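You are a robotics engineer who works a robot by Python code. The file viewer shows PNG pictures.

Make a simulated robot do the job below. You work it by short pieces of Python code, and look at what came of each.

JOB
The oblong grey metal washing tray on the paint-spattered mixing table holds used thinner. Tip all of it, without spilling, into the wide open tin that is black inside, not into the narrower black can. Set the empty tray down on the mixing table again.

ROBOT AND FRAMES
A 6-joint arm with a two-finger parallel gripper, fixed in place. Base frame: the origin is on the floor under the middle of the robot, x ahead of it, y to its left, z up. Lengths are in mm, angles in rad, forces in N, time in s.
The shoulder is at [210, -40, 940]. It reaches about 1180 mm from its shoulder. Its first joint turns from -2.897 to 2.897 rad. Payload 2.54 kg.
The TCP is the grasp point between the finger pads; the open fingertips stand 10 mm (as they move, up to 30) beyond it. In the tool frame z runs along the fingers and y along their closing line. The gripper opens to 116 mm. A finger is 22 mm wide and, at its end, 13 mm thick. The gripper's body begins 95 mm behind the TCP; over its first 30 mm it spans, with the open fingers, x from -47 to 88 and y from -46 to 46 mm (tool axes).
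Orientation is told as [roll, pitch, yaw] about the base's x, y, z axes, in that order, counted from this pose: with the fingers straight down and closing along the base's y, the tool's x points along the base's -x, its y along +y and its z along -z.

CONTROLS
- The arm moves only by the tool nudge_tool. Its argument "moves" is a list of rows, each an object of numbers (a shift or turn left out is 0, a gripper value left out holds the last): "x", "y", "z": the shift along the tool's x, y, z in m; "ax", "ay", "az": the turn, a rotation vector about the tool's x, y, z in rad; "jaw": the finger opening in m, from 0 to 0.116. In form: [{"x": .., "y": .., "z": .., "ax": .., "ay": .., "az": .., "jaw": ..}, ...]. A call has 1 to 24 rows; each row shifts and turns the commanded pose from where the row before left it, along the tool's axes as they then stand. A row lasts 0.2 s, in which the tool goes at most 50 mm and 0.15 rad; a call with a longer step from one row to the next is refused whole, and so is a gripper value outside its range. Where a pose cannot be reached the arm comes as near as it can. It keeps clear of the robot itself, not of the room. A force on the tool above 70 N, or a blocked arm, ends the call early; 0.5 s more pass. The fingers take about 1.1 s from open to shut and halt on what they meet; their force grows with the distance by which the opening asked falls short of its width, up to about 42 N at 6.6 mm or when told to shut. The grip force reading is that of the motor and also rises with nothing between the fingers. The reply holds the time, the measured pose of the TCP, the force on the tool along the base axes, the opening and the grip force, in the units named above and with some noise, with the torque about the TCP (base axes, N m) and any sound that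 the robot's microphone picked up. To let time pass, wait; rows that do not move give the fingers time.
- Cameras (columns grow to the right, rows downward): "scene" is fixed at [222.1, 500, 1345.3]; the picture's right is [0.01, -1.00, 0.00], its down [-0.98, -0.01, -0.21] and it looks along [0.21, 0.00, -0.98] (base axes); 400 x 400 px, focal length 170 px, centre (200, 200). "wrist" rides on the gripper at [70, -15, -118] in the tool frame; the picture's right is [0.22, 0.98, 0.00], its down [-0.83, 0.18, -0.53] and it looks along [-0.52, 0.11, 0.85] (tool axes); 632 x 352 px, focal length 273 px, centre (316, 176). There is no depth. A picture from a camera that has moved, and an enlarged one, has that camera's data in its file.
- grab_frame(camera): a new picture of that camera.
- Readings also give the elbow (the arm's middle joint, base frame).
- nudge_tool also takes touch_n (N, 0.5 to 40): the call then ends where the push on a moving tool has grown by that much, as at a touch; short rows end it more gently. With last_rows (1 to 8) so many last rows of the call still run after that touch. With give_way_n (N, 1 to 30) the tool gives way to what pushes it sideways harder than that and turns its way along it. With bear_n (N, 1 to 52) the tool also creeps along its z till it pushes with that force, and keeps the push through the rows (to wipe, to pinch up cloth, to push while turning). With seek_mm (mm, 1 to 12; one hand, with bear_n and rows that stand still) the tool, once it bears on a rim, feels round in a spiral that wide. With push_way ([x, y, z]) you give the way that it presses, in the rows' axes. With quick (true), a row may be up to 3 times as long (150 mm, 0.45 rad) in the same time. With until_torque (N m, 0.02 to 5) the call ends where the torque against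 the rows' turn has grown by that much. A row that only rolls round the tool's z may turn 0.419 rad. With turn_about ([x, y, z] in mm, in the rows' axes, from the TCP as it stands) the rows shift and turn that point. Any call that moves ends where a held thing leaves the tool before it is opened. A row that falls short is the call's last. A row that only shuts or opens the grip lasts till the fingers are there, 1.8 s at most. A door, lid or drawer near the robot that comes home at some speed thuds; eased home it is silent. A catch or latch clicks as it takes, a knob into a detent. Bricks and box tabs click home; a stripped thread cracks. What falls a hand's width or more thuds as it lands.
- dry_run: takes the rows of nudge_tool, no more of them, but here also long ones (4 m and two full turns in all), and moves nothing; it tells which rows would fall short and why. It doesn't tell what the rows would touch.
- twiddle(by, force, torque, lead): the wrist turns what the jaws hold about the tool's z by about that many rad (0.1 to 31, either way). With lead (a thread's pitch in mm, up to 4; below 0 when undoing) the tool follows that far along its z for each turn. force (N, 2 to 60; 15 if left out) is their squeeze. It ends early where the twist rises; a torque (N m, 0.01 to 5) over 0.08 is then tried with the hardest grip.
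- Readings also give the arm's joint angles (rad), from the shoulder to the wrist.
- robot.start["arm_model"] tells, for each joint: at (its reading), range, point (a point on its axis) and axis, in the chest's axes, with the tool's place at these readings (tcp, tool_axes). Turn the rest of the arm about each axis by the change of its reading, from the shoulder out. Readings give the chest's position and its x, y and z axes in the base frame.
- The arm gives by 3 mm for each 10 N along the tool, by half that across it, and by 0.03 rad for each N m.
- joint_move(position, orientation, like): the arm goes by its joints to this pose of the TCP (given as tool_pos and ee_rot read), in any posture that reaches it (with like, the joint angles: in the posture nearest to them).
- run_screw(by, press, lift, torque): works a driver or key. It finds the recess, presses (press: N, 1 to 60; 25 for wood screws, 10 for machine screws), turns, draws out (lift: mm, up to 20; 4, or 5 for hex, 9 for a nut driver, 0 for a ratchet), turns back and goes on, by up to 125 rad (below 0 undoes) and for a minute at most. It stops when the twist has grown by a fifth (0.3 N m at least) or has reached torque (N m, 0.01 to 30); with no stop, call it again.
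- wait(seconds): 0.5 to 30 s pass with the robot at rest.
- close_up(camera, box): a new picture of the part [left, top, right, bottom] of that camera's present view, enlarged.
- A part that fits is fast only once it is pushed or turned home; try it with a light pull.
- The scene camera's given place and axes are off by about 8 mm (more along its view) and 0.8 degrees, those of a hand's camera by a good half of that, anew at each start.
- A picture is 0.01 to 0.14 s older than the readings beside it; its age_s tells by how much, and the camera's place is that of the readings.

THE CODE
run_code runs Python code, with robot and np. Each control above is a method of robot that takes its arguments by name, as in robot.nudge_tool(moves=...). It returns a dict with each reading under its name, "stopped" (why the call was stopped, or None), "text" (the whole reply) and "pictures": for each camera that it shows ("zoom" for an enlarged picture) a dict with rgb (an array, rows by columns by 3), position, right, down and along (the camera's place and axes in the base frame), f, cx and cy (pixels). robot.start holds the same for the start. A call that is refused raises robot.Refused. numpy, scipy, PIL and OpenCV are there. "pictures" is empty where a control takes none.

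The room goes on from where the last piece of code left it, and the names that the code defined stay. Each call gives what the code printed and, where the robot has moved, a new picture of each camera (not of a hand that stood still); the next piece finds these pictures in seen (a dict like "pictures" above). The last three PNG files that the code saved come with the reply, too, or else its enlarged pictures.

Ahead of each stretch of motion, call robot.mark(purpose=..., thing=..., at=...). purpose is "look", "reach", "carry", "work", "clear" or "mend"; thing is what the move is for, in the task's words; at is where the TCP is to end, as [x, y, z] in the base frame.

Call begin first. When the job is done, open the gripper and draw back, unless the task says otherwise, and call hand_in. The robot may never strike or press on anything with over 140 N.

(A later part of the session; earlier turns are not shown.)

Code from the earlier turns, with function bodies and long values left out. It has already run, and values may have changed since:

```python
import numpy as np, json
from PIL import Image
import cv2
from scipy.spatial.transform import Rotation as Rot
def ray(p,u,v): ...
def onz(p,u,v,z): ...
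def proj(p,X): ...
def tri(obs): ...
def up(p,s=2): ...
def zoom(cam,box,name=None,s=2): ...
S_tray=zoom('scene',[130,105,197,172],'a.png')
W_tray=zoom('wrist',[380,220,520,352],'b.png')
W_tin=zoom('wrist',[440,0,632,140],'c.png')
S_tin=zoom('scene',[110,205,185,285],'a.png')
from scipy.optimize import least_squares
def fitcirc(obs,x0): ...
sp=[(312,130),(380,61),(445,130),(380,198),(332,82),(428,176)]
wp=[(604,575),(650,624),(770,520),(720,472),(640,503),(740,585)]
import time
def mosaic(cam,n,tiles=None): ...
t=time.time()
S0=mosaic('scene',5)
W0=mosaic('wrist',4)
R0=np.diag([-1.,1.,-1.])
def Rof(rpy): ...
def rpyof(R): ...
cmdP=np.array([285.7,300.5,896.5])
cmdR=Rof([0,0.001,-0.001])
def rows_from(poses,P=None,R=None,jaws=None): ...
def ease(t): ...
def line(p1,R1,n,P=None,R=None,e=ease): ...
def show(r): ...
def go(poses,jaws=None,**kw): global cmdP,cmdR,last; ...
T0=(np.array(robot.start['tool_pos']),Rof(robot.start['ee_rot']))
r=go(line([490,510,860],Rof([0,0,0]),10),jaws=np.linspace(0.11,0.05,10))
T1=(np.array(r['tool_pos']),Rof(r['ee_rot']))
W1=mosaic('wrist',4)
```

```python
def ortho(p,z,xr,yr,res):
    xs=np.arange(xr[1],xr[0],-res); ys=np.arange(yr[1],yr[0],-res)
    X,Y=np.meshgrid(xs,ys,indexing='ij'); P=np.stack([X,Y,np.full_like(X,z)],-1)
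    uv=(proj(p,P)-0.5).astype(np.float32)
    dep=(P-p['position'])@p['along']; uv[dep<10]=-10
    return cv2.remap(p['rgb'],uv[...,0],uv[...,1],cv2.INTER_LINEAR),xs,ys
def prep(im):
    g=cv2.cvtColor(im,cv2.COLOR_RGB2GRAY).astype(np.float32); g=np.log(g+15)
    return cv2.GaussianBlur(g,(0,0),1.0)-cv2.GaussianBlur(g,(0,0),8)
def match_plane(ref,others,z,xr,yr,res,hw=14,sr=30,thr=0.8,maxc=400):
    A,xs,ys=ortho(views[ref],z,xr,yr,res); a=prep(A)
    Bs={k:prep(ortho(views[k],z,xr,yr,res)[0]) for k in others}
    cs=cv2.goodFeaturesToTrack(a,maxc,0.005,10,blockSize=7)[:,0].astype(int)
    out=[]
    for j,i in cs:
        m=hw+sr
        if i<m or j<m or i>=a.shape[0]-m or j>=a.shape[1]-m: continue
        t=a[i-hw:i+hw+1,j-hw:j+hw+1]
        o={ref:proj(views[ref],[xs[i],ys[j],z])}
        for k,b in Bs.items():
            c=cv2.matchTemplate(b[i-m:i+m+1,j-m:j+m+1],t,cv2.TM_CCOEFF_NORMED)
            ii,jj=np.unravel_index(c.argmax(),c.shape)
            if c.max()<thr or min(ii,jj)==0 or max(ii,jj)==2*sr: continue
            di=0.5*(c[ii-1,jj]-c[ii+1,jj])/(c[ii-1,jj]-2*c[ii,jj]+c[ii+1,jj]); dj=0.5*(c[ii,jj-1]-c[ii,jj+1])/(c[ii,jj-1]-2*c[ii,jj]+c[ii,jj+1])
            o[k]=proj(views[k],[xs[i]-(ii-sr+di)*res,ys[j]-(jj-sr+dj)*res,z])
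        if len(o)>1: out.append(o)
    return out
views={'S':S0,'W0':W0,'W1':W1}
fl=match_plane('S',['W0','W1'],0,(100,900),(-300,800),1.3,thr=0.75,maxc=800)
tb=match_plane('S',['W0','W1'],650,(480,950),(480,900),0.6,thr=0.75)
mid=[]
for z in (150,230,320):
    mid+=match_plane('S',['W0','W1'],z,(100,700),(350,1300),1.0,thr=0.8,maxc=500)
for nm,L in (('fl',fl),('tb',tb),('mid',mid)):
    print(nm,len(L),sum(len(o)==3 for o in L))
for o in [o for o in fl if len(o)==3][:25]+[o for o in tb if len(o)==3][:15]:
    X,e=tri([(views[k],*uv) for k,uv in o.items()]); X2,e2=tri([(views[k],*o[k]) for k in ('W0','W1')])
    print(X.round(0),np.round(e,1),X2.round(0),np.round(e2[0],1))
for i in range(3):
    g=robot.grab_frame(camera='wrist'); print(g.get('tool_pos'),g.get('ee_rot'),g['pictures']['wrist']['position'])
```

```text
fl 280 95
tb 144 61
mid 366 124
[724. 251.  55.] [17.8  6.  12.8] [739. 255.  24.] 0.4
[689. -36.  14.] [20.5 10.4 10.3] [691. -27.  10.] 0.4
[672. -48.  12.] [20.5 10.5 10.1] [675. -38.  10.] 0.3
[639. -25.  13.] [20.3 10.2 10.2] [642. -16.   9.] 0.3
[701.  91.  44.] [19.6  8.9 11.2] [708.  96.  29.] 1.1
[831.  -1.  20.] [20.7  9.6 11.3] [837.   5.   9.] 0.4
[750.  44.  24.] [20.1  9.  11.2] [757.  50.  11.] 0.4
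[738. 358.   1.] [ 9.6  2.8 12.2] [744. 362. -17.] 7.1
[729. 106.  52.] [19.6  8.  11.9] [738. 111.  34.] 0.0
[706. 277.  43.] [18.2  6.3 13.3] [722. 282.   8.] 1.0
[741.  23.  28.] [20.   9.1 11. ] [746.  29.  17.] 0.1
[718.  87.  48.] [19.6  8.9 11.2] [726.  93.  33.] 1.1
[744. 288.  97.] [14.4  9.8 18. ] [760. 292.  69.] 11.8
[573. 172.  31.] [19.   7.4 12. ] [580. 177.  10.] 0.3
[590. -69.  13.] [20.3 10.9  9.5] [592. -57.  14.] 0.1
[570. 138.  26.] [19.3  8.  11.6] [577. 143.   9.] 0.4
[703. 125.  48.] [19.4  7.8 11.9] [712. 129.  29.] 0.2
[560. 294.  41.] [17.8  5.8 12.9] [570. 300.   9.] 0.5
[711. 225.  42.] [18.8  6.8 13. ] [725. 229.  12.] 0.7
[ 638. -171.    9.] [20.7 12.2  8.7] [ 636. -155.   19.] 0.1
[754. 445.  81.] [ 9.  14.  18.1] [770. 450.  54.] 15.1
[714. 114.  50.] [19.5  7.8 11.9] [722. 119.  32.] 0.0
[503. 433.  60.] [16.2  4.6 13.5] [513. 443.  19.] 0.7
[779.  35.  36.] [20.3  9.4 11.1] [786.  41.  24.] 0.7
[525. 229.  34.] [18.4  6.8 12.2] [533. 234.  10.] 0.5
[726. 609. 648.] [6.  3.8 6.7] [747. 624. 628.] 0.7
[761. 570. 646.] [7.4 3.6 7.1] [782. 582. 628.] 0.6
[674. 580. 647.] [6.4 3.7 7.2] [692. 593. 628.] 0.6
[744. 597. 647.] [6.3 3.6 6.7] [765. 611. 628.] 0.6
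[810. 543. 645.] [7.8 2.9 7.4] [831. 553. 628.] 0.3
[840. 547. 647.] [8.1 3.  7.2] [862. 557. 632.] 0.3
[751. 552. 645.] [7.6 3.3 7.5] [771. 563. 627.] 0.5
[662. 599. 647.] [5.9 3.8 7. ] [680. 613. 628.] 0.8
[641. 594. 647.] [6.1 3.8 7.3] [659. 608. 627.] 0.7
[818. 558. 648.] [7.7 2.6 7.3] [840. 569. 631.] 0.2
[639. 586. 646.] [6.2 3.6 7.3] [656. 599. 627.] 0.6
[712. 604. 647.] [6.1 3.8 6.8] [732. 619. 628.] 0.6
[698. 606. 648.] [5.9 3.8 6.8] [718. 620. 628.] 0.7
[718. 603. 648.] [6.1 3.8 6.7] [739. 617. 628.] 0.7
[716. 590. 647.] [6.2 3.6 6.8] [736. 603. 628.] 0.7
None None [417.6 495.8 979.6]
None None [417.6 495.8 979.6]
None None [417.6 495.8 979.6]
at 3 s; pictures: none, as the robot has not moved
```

```python
from scipy.sparse import lil_matrix
toolpose={'W0':T0,'W1':T1}
def corr(p,dp,dr):
    q=dict(p); Rm=Rot.from_rotvec(dr).as_matrix()
    q['position']=np.array(p['position'])+dp
    B=np.stack([p['right'],p['down'],p['along']],1); U,_,Vt=np.linalg.svd(B); B=Rm@U@Vt
    q['right'],q['down'],q['along']=B[:,0],B[:,1],B[:,2]
    return q
def cams(x,keys):
    out={'S':corr(views['S'],x[0:3],x[3:6])}
    for i,k in enumerate(keys):
        Rt=toolpose[k][1]; e=x[12+6*i:18+6*i]
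        out[k]=corr(views[k],Rt@x[6:9]+e[:3],Rt@x[9:12]+e[3:])
    return out
def tri_all(C,tracks):
    n=len(tracks);A=np.zeros((n,3,3));b=np.zeros((n,3)); ix={}
    for k,p in C.items():
        idx=np.array([i for i,o in enumerate(tracks) if k in o],int)
        if len(idx)==0: continue
        uv=np.array([tracks[i][k] for i in idx]); ix[k]=(idx,uv)
        d=p['along']+np.outer((uv[:,0]-p['cx'])/p['f'],p['right'])+np.outer((uv[:,1]-p['cy'])/p['f'],p['down'])
        d/=np.linalg.norm(d,axis=1)[:,None]
        M=np.eye(3)-d[:,:,None]*d[:,None,:]; A[idx]+=M; b[idx]+=M@p['position']
    X=np.linalg.solve(A,b[...,None])[...,0]
    E=np.zeros((n,len(C),2))
    for j,(k,p) in enumerate(C.items()):
        if k in ix: idx,uv=ix[k]; E[idx,j]=proj(p,X[idx])-uv
    return X,E
def BA(tracks,keys,x0=None,floor=None,fs=1.0):
    sig=np.array([5,5,8,.01,.01,.01,3,3,3,.006,.006,.006]+[.6,.6,.6,.0015,.0015,.0015]*len(keys))
    def res(y):
        x=y*sig; X,E=tri_all(cams(x,keys),tracks)
        e=E.ravel()/1.0; e=np.sign(e)*np.sqrt(2*fs*fs*np.log1p(e*e/(2*fs*fs)))
        r=[e,y]
        if floor is not None:
            zz=(X[floor,2]-2)/4; r.append(0.4*np.sign(zz)*np.sqrt(2*np.log1p(zz*zz/2)))
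        return np.concatenate(r)
    y0=np.zeros(len(sig))
    if x0 is not None: y0[:len(x0)]=x0/sig[:len(x0)]
    s=least_squares(res,y0); return s.x*sig
tracks=[o for o in fl+tb+mid if len(o)==3]; keys=['W0','W1']
x=BA(tracks,keys,fs=8); 
X,E=tri_all(cams(x,keys),tracks); err=np.abs(E).max((1,2)); print(np.percentile(err,[25,50,75,90]))
good=[o for o,e in zip(tracks,err) if e<3]
x=BA(good,keys,x); X,E=tri_all(cams(x,keys),good); print(len(good),np.sqrt((E**2).mean()))
np.set_printoptions(suppress=True,linewidth=160)
print(x.reshape(-1,6).round(4))
print(np.sort(X[:,2]).round(0))
```

```text
[0.27991407 0.40760652 0.69648859 1.73166987]
260 0.3628423444220015
[[ 2.3394  3.1282  0.347   0.0147 -0.0028  0.0013]
 [ 0.8376 -1.1187  0.0517  0.0034 -0.001   0.0021]
 [ 0.0521 -0.0715  0.0268 -0.0004  0.0001 -0.0008]
 [-0.0859  0.0264 -0.0287  0.0002 -0.0001  0.0007]]
[ -2.   3.   4.   4.   4.   5.   6.   6.   6.   6.   6.   6.   6.   6.   6.   6.   6.   7.   7.   7.   7.   7.   7.   7.   7.   7.   7.   8.   8.   8.   9.
   9.   9.   9.   9.  10.  10.  10.  11.  11.  11.  11.  11.  11.  12.  12.  12.  12.  13.  13.  13.  13.  14.  14.  14.  15.  15.  15.  15.  16.  16.  17.
  18.  18.  18.  19.  19.  20.  20.  21.  21.  23.  24.  25.  25.  26.  26.  28.  29.  29.  30.  30.  31.  31.  31.  32.  35.  38. 127. 128. 129. 129. 130.
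 130. 131. 131. 131. 139. 139. 149. 153. 153. 154. 154. 154. 154. 154. 154. 155. 155. 155. 156. 176. 207. 207. 209. 209. 209. 209. 209. 211. 223. 223. 223.
 224. 224. 224. 224. 224. 225. 225. 225. 226. 226. 226. 226. 226. 226. 227. 227. 228. 229. 229. 229. 231. 231. 231. 232. 232. 232. 232. 232. 232. 233. 233.
 233. 233. 233. 233. 233. 233. 233. 233. 234. 234. 234. 234. 235. 236. 237. 238. 238. 238. 238. 240. 242. 242. 244. 244. 244. 244. 245. 245. 245. 245. 245.
 247. 247. 253. 256. 257. 259. 259. 269. 307. 310. 310. 310. 313. 624. 624. 624. 624. 624. 624. 624. 624. 624. 624. 624. 624. 624. 624. 624. 624. 624. 624.
 624. 624. 624. 624. 624. 624. 624. 624. 624. 624. 624. 625. 625. 625. 625. 625. 625. 625. 625. 625. 625. 625. 625. 625. 625. 625. 625. 625. 625. 625. 625.
 625. 625. 625. 625. 625. 627. 627. 628. 628. 628. 628. 630.]
at 3 s; pictures: none, as the robot has not moved
```

```python
def fixS(p): return corr(p,x[0:3],x[3:6])
def fixW(p,Rt,e=np.zeros(6)): return corr(p,Rt@x[6:9]+e[:3],Rt@x[9:12]+e[3:])
C=cams(x,keys)
St,Sn=fixS(S_tray),fixS(S_tin); Wt,Wn=fixW(W_tray,T0[1],x[12:18]),fixW(W_tin,T0[1],x[12:18])
print('far right',tri([(St,552,175),(Wt,467,526),(C['W1'],1417,1012)]))
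print('far left',tri([(St,240,180),(Wt,735,549)]))
print('near left',tri([(St,224,643),(C['W1'],1906,657)]))
print('liq far left',tri([(St,313,291),(Wt,662,424)]))
sp=[(166,575),(300,714),(457,560),(325,405),(205,676),(416,660),(205,460),(424,458)]
wp=[(1153,175),(1216,0),(1200,277),(1255,293),(1168,90),(1165,235)]
print('tin',fitcirc([(Sn,*a) for a in sp]+[(Wn,*a) for a in wp],[120,720,650,70]))
print('white cap',tri([(Sn,672,351),(Wn,336,150)]))
k=2000/1932
print('green cap',tri([(C['S'],560*k,535*k),(C['W1'],2195,1322)]))
print('catalyst top',tri([(C['S'],850*k,455*k),(C['W1'],1358,1260)]))
def crop(p,box,s):
    q=dict(p); l,t,r_,b=box; q['rgb']=p['rgb'][t:b,l:r_]; q['cx']=p['cx']-l; q['cy']=p['cy']-t
    return up(q,s)
W1t=fixW(zoom('wrist',[335,120,495,270],'a.png'),T1[1],x[18:24])
W1u=fixW(zoom('wrist',[385,130,490,190],'b.png'),T1[1],x[18:24])
```

```text
far right (array([729.48420362, 624.7523193 , 680.4163506 ]), [1.3567140097683592, 0.6348186548527833, 0.7786332918863915])
far left (array([728.23529085, 742.74600306, 677.34611369]), [2.652757651231885, 2.652757651231911])
near left (array([544.38817186, 734.82067824, 673.99676948]), [0.9453436723996155, 0.9453436723997862])
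liq far left (array([715.57976766, 726.38401855, 630.0526458 ]), [1.23245106191447, 1.2324510619144342])
tin (array([112.3, 793.8, 533.1,  66.7]), array([-0.7, -0.3,  0.3,  0.6,  0.2,  0.3,  0.7, -0.9, -0.5,  0.3,  0.1, -0. ,  0.4, -0.5]))
white cap (array([193.47576633, 716.06063931,   9.57331957]), [0.143276391322676, 0.1432763913226527])
green cap (array([668.06508774, 822.02896465, 810.54426321]), [0.4681790828709401, 0.46817908287087256])
catalyst top (array([812.39818917, 619.88409699, 734.16349689]), [0.09999839718302181, 0.09999839718325584])
at 3 s; pictures: a.png, b.png
```

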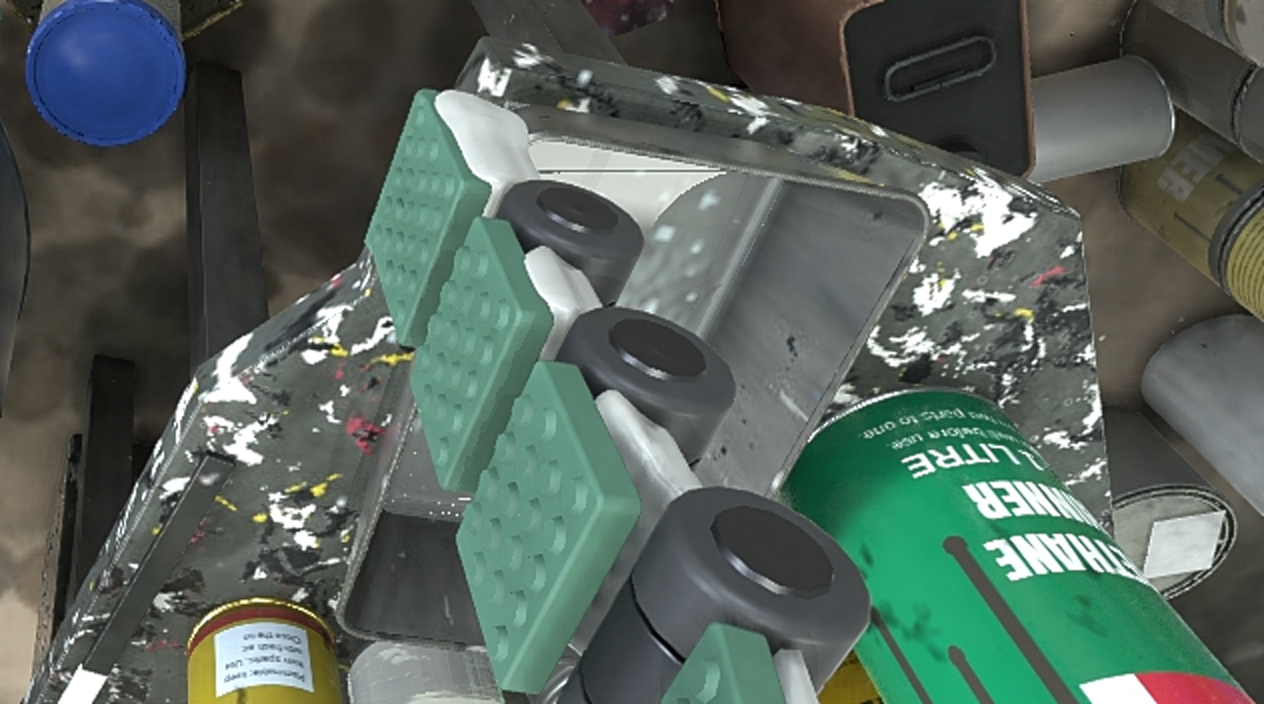

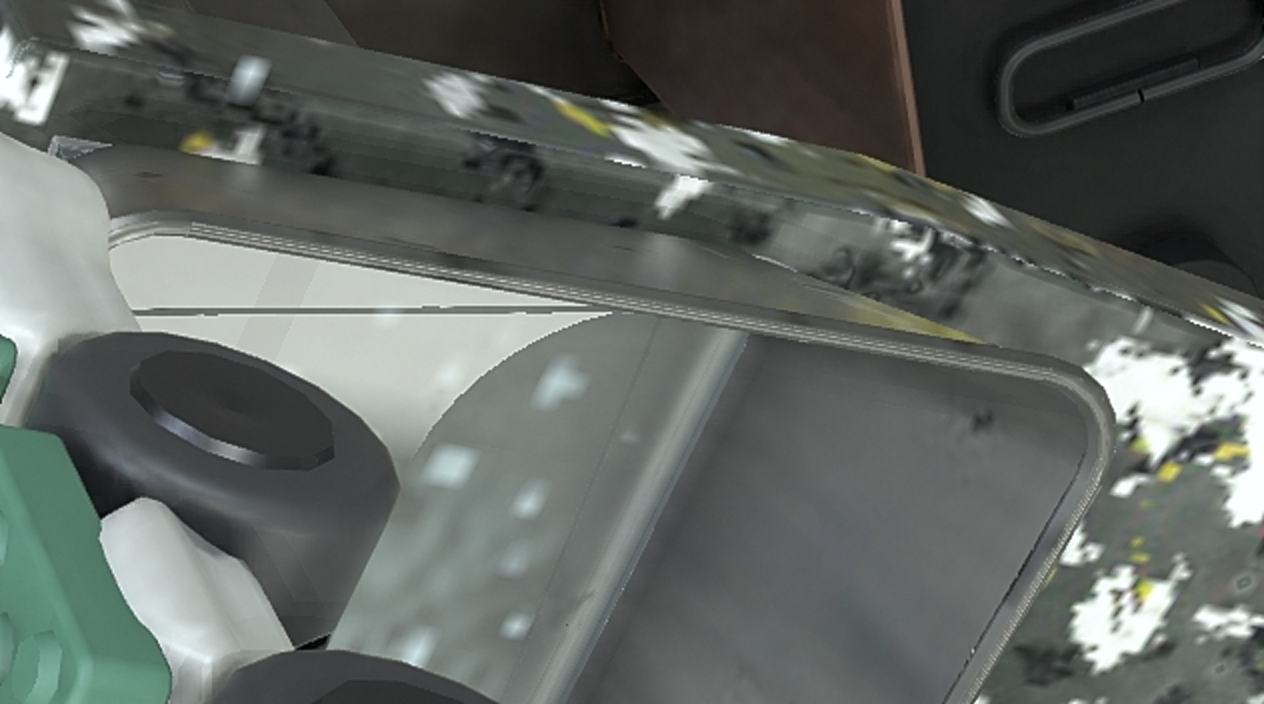

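```python
def sdf(P,c,th,L,Wd,rc):
    d=np.array(P[:2])-c; a=np.array([np.cos(th),np.sin(th)]); b=np.array([-a[1],a[0]])
    q=np.abs([d@a,d@b])-np.array([L/2-rc,Wd/2-rc])
    return np.linalg.norm(np.maximum(q,0))+min(max(q),0)-rc
def rrect(c,th,L,Wd,rc,z,n=10):
    pts=[]
    for (sx,sy),a0 in (((1,1),0),((-1,1),90),((-1,-1),180),((1,-1),270)):
        for a in np.radians(np.linspace(a0,a0+90,n)):
            pts.append([sx*(L/2-rc)+rc*np.cos(a),sy*(Wd/2-rc)+rc*np.sin(a)])
    pts=np.array(pts)@np.array([[np.cos(th),np.sin(th)],[-np.sin(th),np.cos(th)]])+c
    return np.c_[pts,np.full(len(pts),z)]
def draw(p,curves,name,cols=((255,0,0),(0,255,0),(0,120,255),(255,255,0))):
    im=np.ascontiguousarray(p['rgb']).copy()
    for cv,col in zip(curves,cols):
        cv2.polylines(im,[np.round((proj(p,cv)-0.5)*16).astype(np.int32)],True,col,1,cv2.LINE_AA,4)
    Image.fromarray(im).save(name)
ob=[(St,*a) for a in [(229,260),(223,450),(218,600),(561,250),(560,450),(559,600),(300,171),(500,166),(300,656),(480,654),(226,646),(550,645),(240,180),(553,175)]]
ob+=[(Wt,*a) for a in [(550,541),(680,552),(466,528),(738,550)]]
ob+=[(W1u,*a) for a in [(400,243),(800,311),(1000,347),(1098,385),(1060,550),(985,690),(150,213)]]
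ob+=[(W1t,*a) for a in [(800,465),(343,628),(450,647)]]
s=least_squares(lambda v:[sdf(onz(p,u,w,v[6]),v[:2],*v[2:6]) for p,u,w in ob],[636,680,0,190,120,10,677],loss='soft_l1')
rim=s.x; print(rim.round(3),s.fun.round(1))
ob2=[(St,*a) for a in [(303,350),(296,600),(400,285),(500,282),(539,350),(539,600),(312,292),(533,288)]]
ob2+=[(Wt,*a) for a in [(560,419),(640,424),(665,424),(700,372)]]+[(W1u,*a) for a in [(745,342),(565,695)]]+[(W1t,*a) for a in [(400,512),(450,519)]]
s=least_squares(lambda v:[sdf(onz(p,u,w,v[3]),rim[:2],rim[2],*v[:3]) for p,u,w in ob2],[165,95,8,632],loss='soft_l1')
liq=s.x; print(liq.round(2),s.fun.round(1))
cur=[rrect(rim[:2],*rim[2:]),rrect(rim[:2],rim[2],*liq)]
draw(St,cur,'a.png');draw(Wt,cur,'b.png');draw(W1t,cur,'c.png')
```

```text
[637.046 679.32    0.039 195.457 123.462  12.636 677.757] [-0.3 -0.7 -0.9  0.3 -0.1 -0.5  1.1  0.3 -0.6  1.  -1.6  1.6  1.7  0.3 -0.  -2.  -0.9  0.4  0.4  0.3 -0.  -0.6  0.1  0.8 -0.6  2.  -0.1 -0.5]
[165.8   92.69   6.82 629.36] [ 0.5  0.4  0.4  0.2 -0.1  0.1  0.2 -1.   1.4 -1.4  0.7 -1.7  0.2 -0.4 -0.3 -0.3]
at 3 s; pictures: a.png, b.png, c.png
```

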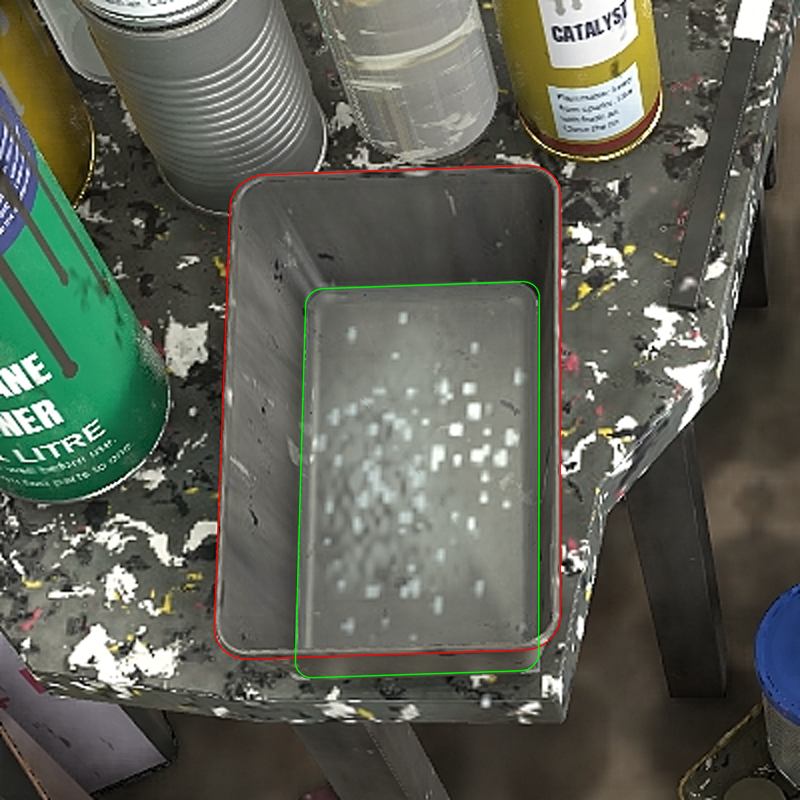

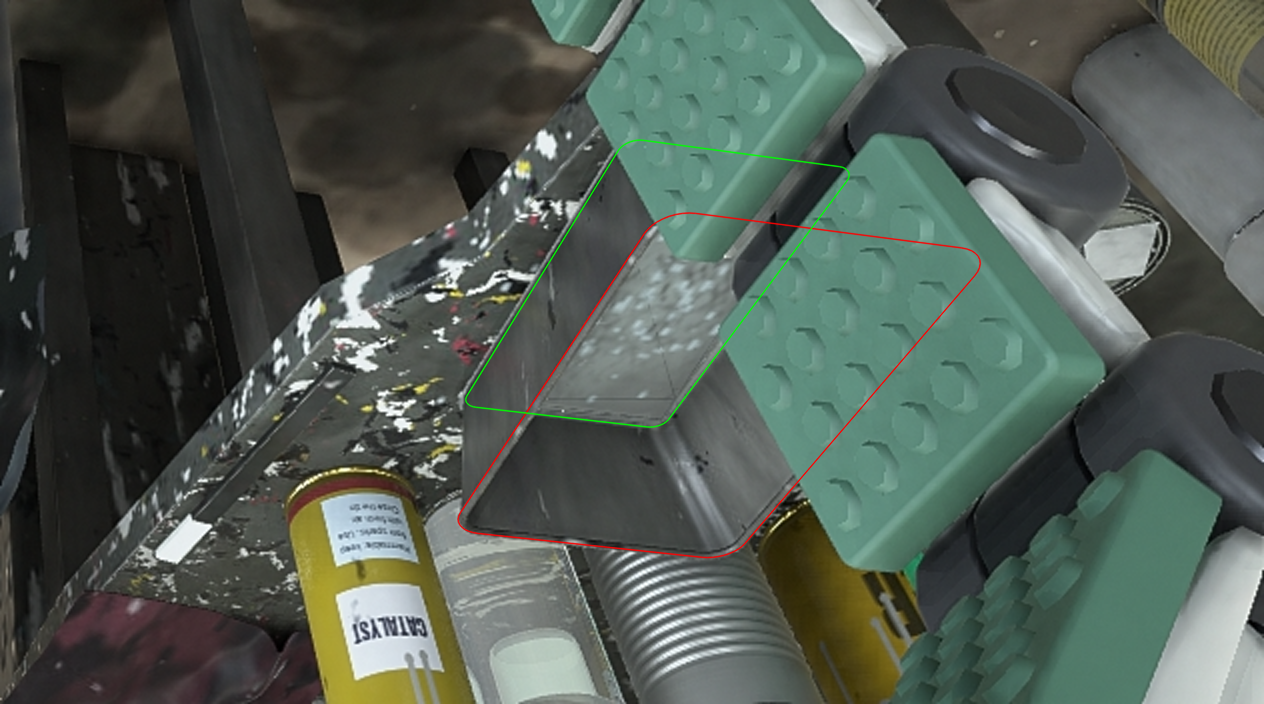

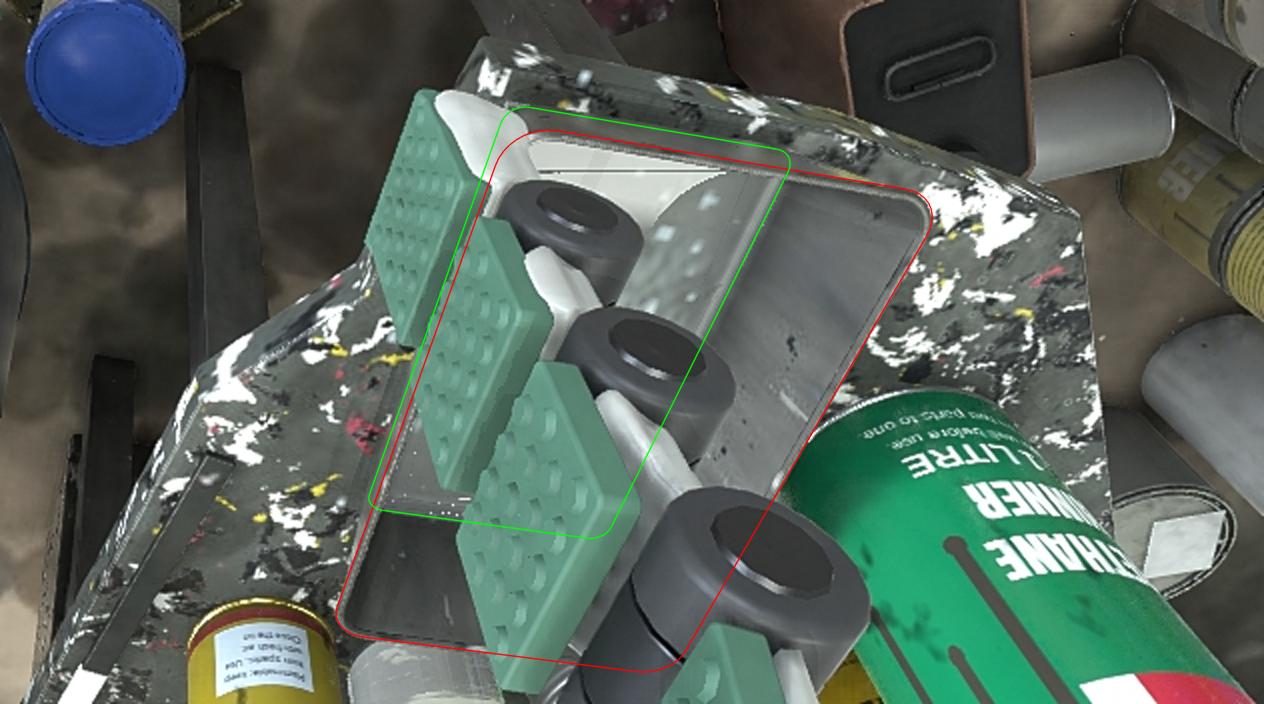

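```python
def intool(p,T):
    q=dict(p); P,R=T
    q['position']=R.T@(p['position']-P)
    for k in ('right','down','along'): q[k]=R.T@p[k]
    return q
def onx(p,u,v,xv):
    o,d=ray(p,u,v); return (o+d*(xv-o[0])/d[0]).round(1)
c1=intool(C['W1'],T1); c0=intool(C['W0'],T0); print(c1['position'])
print('W1 right pad: tip+x',onx(c1,1480,557,11),'tip-x',onx(c1,1433,690,-11),'root+x',onx(c1,1527,640,11),'root-x',onx(c1,1463,772,-11))
print('second pad',onx(c1,1530,668,11),onx(c1,1577,752,11))
print('W1 left pad',onx(c1,1122,484,11),onx(c1,1090,550,11))
print('W0 right pad',onx(c0,1745,670,11),onx(c0,1678,797,-11),onx(c0,1838,780,11))
print('W0 left pad',onx(c0,825,485,11),onx(c0,826,645,-11),onx(c0,738,567,11))
SH=np.array([210.,-39.5,940.])
def ik(P,R):
    Wc=np.asarray(P)-245*R[:,2]-SH
    az=np.arctan2(Wc[1],Wc[0]); r=np.hypot(Wc[0],Wc[1])-100; h=Wc[2]; D=np.hypot(r,h); a,b=445.,395.
    if D>a+b: return None
    t=np.arctan2(r,h); q2=t-np.arccos((a*a+D*D-b*b)/(2*a*D)); q4=t+np.arccos((b*b+D*D-a*a)/(2*b*D))
    Rl=Rot.from_euler('z',-az).as_matrix()@R; z=Rl[:,2]
    q6=np.arccos(z[0]); q5=np.arctan2(z[1],-z[2])
    M=(Rot.from_euler('x',q5)*Rot.from_euler('y',q6-np.pi/2)).as_matrix()@R0
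    N=M.T@Rl; q7=np.arctan2(N[1,0],N[0,0])
    return np.array([-az,q2,q4,q5,q6,q7]).round(3)
print(ik(*T0),ik(*T1))
def Rz(a): return Rot.from_euler('z',a).as_matrix()
alpha=0.255; th=rim[2]; trayC=np.array([rim[0],rim[1],rim[6]])
Rg=Rof([alpha,0,th]); wall=trayC+Rz(th)@np.array([0,-60.0,0]); Pg=wall+Rg[:,2]*6
print('grasp',Pg,ik(Pg,Rg))
tin=np.array([112.3,793.8,533.1])
def pourpose(lipW,daz,tilt,beta=np.radians(45)):
    Rt=Rot.from_rotvec(tilt*np.array([-np.sin(daz),np.cos(daz),0])).as_matrix()@Rz(daz-beta)
    Ct=lipW-Rt@lipT
    return Ct+Rt@gP, Rt@gR, Ct, Rt
lipT=np.array([rim[3]/2-3.7,rim[4]/2-3.7,0]); gP=Rz(th).T@(Pg-trayC); gR=Rz(th).T@Rg
for daz in (15,0,-15):
    print('daz',daz)
    for t in (0,30,60,90,110):
        P,R,_,_=pourpose(tin+[0,0,70-t*0.4],np.radians(daz),np.radians(t)); print(t,P.round(0),(P-245*R[:,2]).round(0),ik(P,R))
```

```text
[  71.70325976  -16.24209629 -116.8102693 ]
W1 right pad: tip+x [11.  29.3 33.5] tip-x [-11.   28.2  30. ] root+x [11.  31.6  8.7] root-x [-11.   29.8   8.4]
second pad [11.  30.4  1. ] [ 11.   32.1 -16.8]
W1 left pad [ 11.  -24.8  33.3] [ 11.  -26.1   9.7]
W0 right pad [11.  65.5 10.8] [-11.   65.2  10.2] [ 11.   67.5 -14.1]
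W0 left pad [ 11.  -58.4  10.9] [-11.  -57.4   8.8] [ 11.  -59.2 -13.5]
[-1.351 -0.15   2.219  0.001  1.571  1.352] [-1.102  0.458  2.197  0.003  1.568  1.098]
grasp [639.33373167 620.87783287 671.95099615] [-0.946  0.962  2.378  0.159  1.371  0.891]
daz 15
0 [-27. 740. 597.] [-58. 686. 834.] [-1.925  1.145  2.394 -0.198  1.409  2.465]
30 [-11. 744. 661.] [ 78. 723. 888.] [-1.742  1.055  2.33   0.355  1.422  2.286]
60 [ 40. 758. 705.] [228. 763. 862.] [-1.548  1.149  2.291  0.878  1.61   2.189]
90 [111. 777. 716.] [351. 796. 760.] [-1.403  1.418  2.249  1.386  1.814  2.295]
110 [160. 790. 701.] [401. 810. 661.] [-1.349  1.709  2.155  1.742  1.868  2.453]
daz 0
0 [-37. 778. 597.] [-80. 734. 834.] [-1.93   1.24   2.257 -0.233  1.466  2.727]
30 [-20. 778. 661.] [ 61. 734. 888.] [-1.761  1.08   2.297  0.303  1.331  2.557]
60 [ 33. 778. 705.] [216. 734. 862.] [-1.563  1.098  2.363  0.866  1.398  2.367]
90 [106. 778. 716.] [344. 734. 760.] [-1.4    1.298  2.434  1.391  1.56   2.342]
110 [158. 778. 701.] [395. 734. 661.] [-1.335  1.513  2.452  1.735  1.624  2.411]
daz -15
0 [-36. 817. 597.] [-89. 786. 834.] [-1.918  1.365  2.092 -0.251  1.527  2.971]
30 [-19. 813. 661.] [ 47. 749. 888.] [-1.774  1.112  2.254  0.227  1.259  2.833]
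60 [ 31. 799. 705.] [197. 709. 862.] [-1.588  1.059  2.42   0.81   1.184  2.567]
90 [103. 780. 716.] [320. 676. 760.] [-1.418  1.213  2.589  1.384  1.284  2.393]
110 [152. 767. 701.] [370. 663. 661.] [-1.346  1.409  2.665  1.739  1.355  2.366]
at 3 s; pictures: none, as the robot has not moved
```

```python
Pg=wall-Rg[:,2]*4.0
Ppre=wall-Rg[:,2]*62
def bez(ps,t):
    ps=[np.asarray(p,float) for p in ps]
    while len(ps)>1: ps=[a+(b-a)*t for a,b in zip(ps[:-1],ps[1:])]
    return ps[0]
n=11
L=line(Ppre,Rg,n)
poses=[(bez([cmdP,Ppre-Rg[:,2]*70,Ppre],ease(k/n)),L[k-1][1]) for k in range(1,n+1)]
print(robot.dry_run(moves=rows_from(poses+[(Pg,Rg)]))['text'])
robot.mark(purpose='reach',thing='grey metal washing tray',at=[float(v) for v in Pg])
r=go(poses,jaws=np.linspace(0.048,0.032,n))
T2=(np.array(r['tool_pos']),Rof(r['ee_rot'])); print(Ppre,rpyof(Rg))
W2=mosaic('wrist',4); Image.fromarray(W2['rgb']).save('W2.png')
draw(fixW(W2,T2[1]),cur,'W2d.png')
```

```text
every row is in reach
{'stopped': None, 'clock': 5.6, 'tool_pos': [639.1, 603.5, 741.0], 'ee_rot': [0.251, -0.001, 0.042], 'contact_force': [-0.5, -0.1, 0.0], 'wrist_torque': [-0.02, 0.01, 0.02], 'width': 32.0, 'finger_force': 0.1, 'joint angles': [-0.934, 0.827, 0.0, 2.292, 0.159, 1.372, 0.876]}
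[640.00475364 603.73827547 737.75210025] [0.255     0.        0.0391305]
at 6 s; pictures: scene, wrist
```

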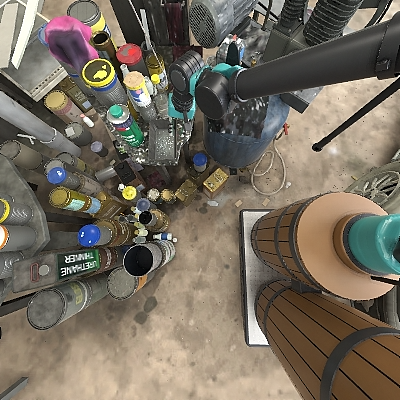

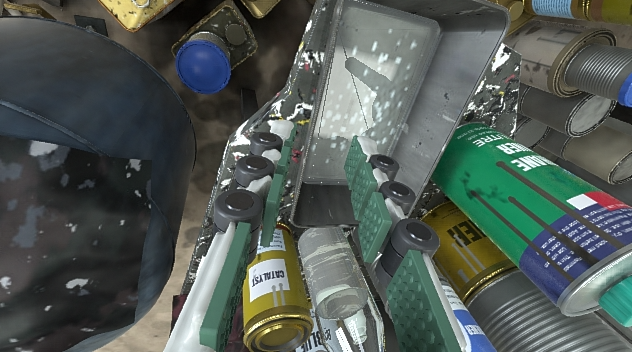

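View /workdir/runs/start0/W2d.png

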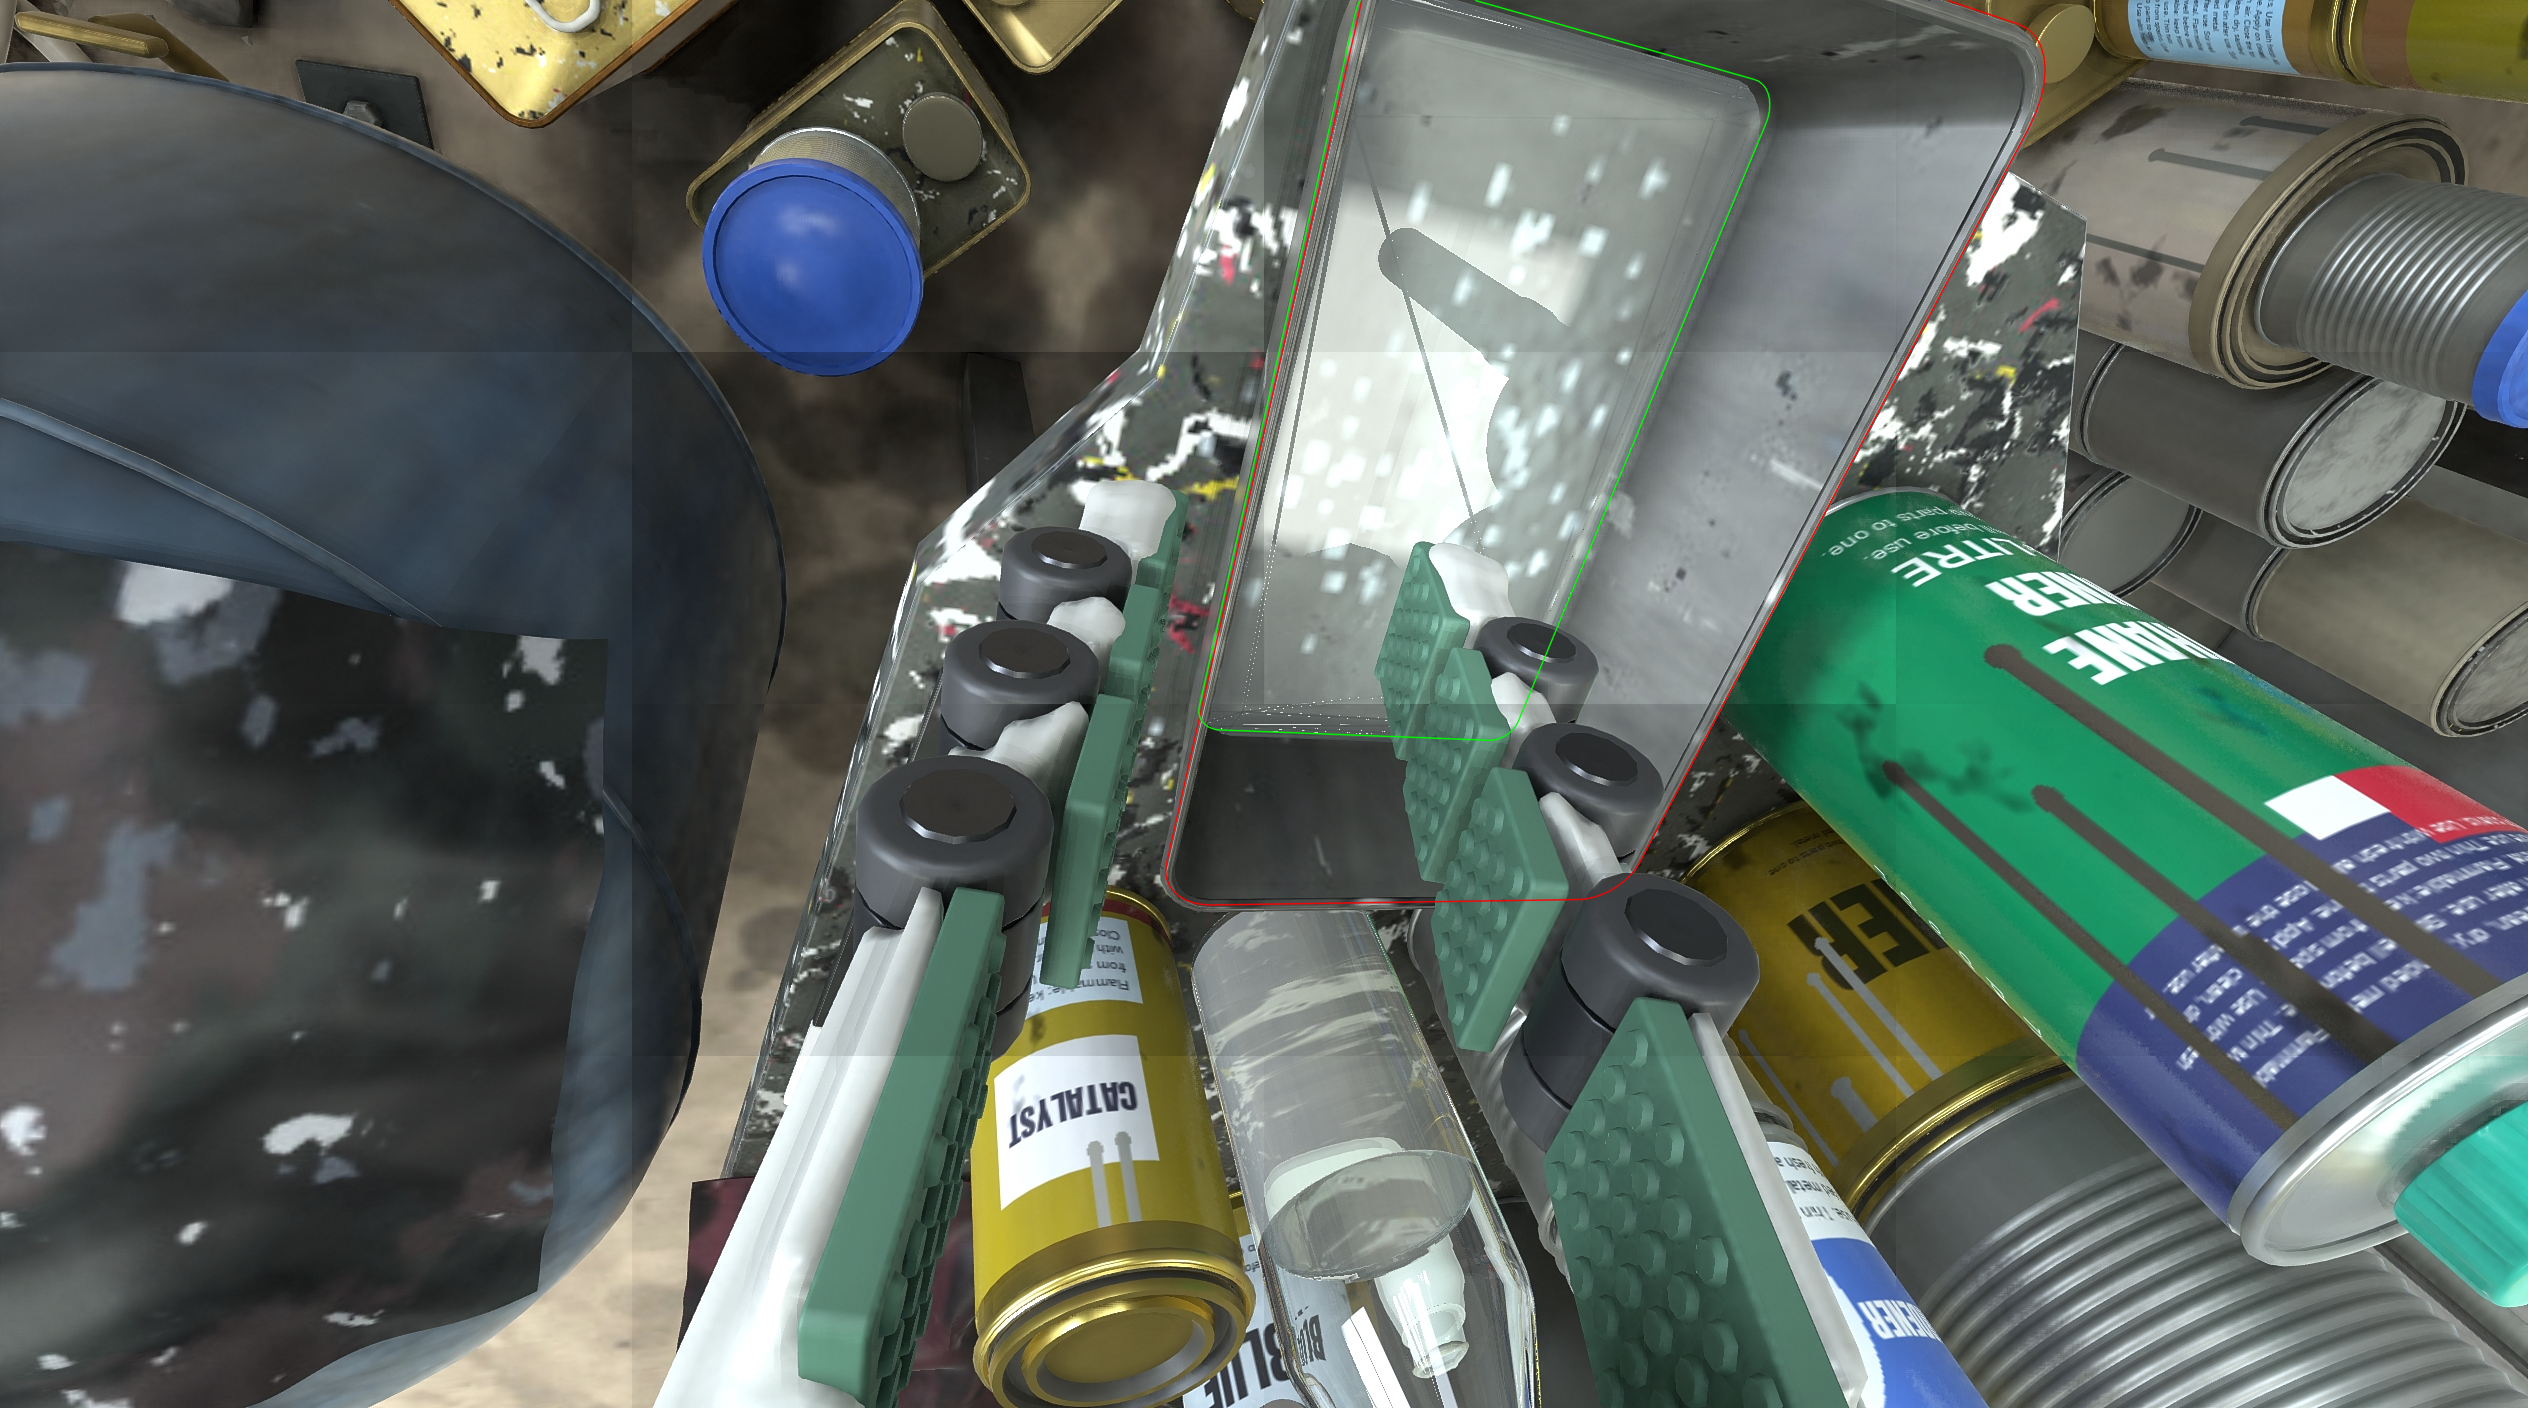

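```python
views['W2']=W2; toolpose['W2']=T2
raw=dict(views)
# match on corrected views
Cc=cams(np.r_[x,np.zeros(6)],['W0','W1','W2']); views=Cc
new=match_plane('S',['W0','W1','W2'],624,(500,950),(480,900),0.5,thr=0.75,sr=14)
for z in (230,320): new+=match_plane('S',['W0','W1','W2'],z,(350,800),(350,1100),1.0,thr=0.8,sr=14)
views=raw
new=[o for o in new if 'W2' in o and len(o)>=3]; print(len(new))
keys=['W0','W1','W2']
x2=BA(good+new,keys,x,fs=3); X,E=tri_all(cams(x2,keys),good+new); err=np.abs(E).max((1,2))
good2=[o for o,e in zip(good+new,err) if e<2.5]
X,E=tri_all(cams(x2,keys),good2)
x2=BA(good2,keys,x2); X,E=tri_all(cams(x2,keys),good2); print(len(good2),np.sqrt((E**2).mean())); print(x2.reshape(-1,6).round(4))
print('table',np.median(X[X[:,2]>600,2]),'floor',np.percentile(X[X[:,2]<50,2],20))
x=x2; C=cams(x,keys)
St,Sn=fixS(S_tray),fixS(S_tin); Wt,Wn=fixW(W_tray,T0[1],x[12:18]),fixW(W_tin,T0[1],x[12:18])
print('tin',fitcirc([(Sn,*a) for a in sp]+[(Wn,*a) for a in wp],[120,720,650,70]))
c2=intool(C['W2'],T2)
print('pads',onx(c2,1415,543,11),onx(c2,1375,672,-11),onx(c2,1455,622,11),onx(c2,1190,495,11),onx(c2,1165,562,11))
Wz=fixW(zoom('wrist',[255,90,395,240],'a.png'),T2[1],x[24:30])
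Wy=fixW(zoom('wrist',[300,0,530,128],'b.png'),T2[1],x[24:30])
```

```text
66
322 0.3021362404126692
[[ 2.3557  2.8771 -0.8317  0.0141 -0.0038 -0.0008]
 [ 0.6917 -1.7116  0.8849  0.0042 -0.0016  0.0041]
 [ 0.0201  0.025   0.0284 -0.0001 -0.0001 -0.0008]
 [-0.0066 -0.2421  0.0713  0.0003 -0.0006  0.0005]
 [-0.0473  0.1758 -0.0951 -0.0006  0.0006  0.0002]]
table 624.2027300554009 floor 7.102959218949927
tin (array([113.8, 793.2, 532.1,  66.7]), array([-0.8, -0.3,  0.3,  0.6,  0.2,  0.3,  0.7, -0.9, -0.5,  0.3,  0.1, -0. ,  0.4, -0.5]))
pads [11.  20.8 34.6] [-11.   20.5  32.7] [11.  23.5 10.5] [ 11.  -13.5  35.4] [ 11.  -15.3  11.4]
at 6 s; pictures: a.png, b.png
```

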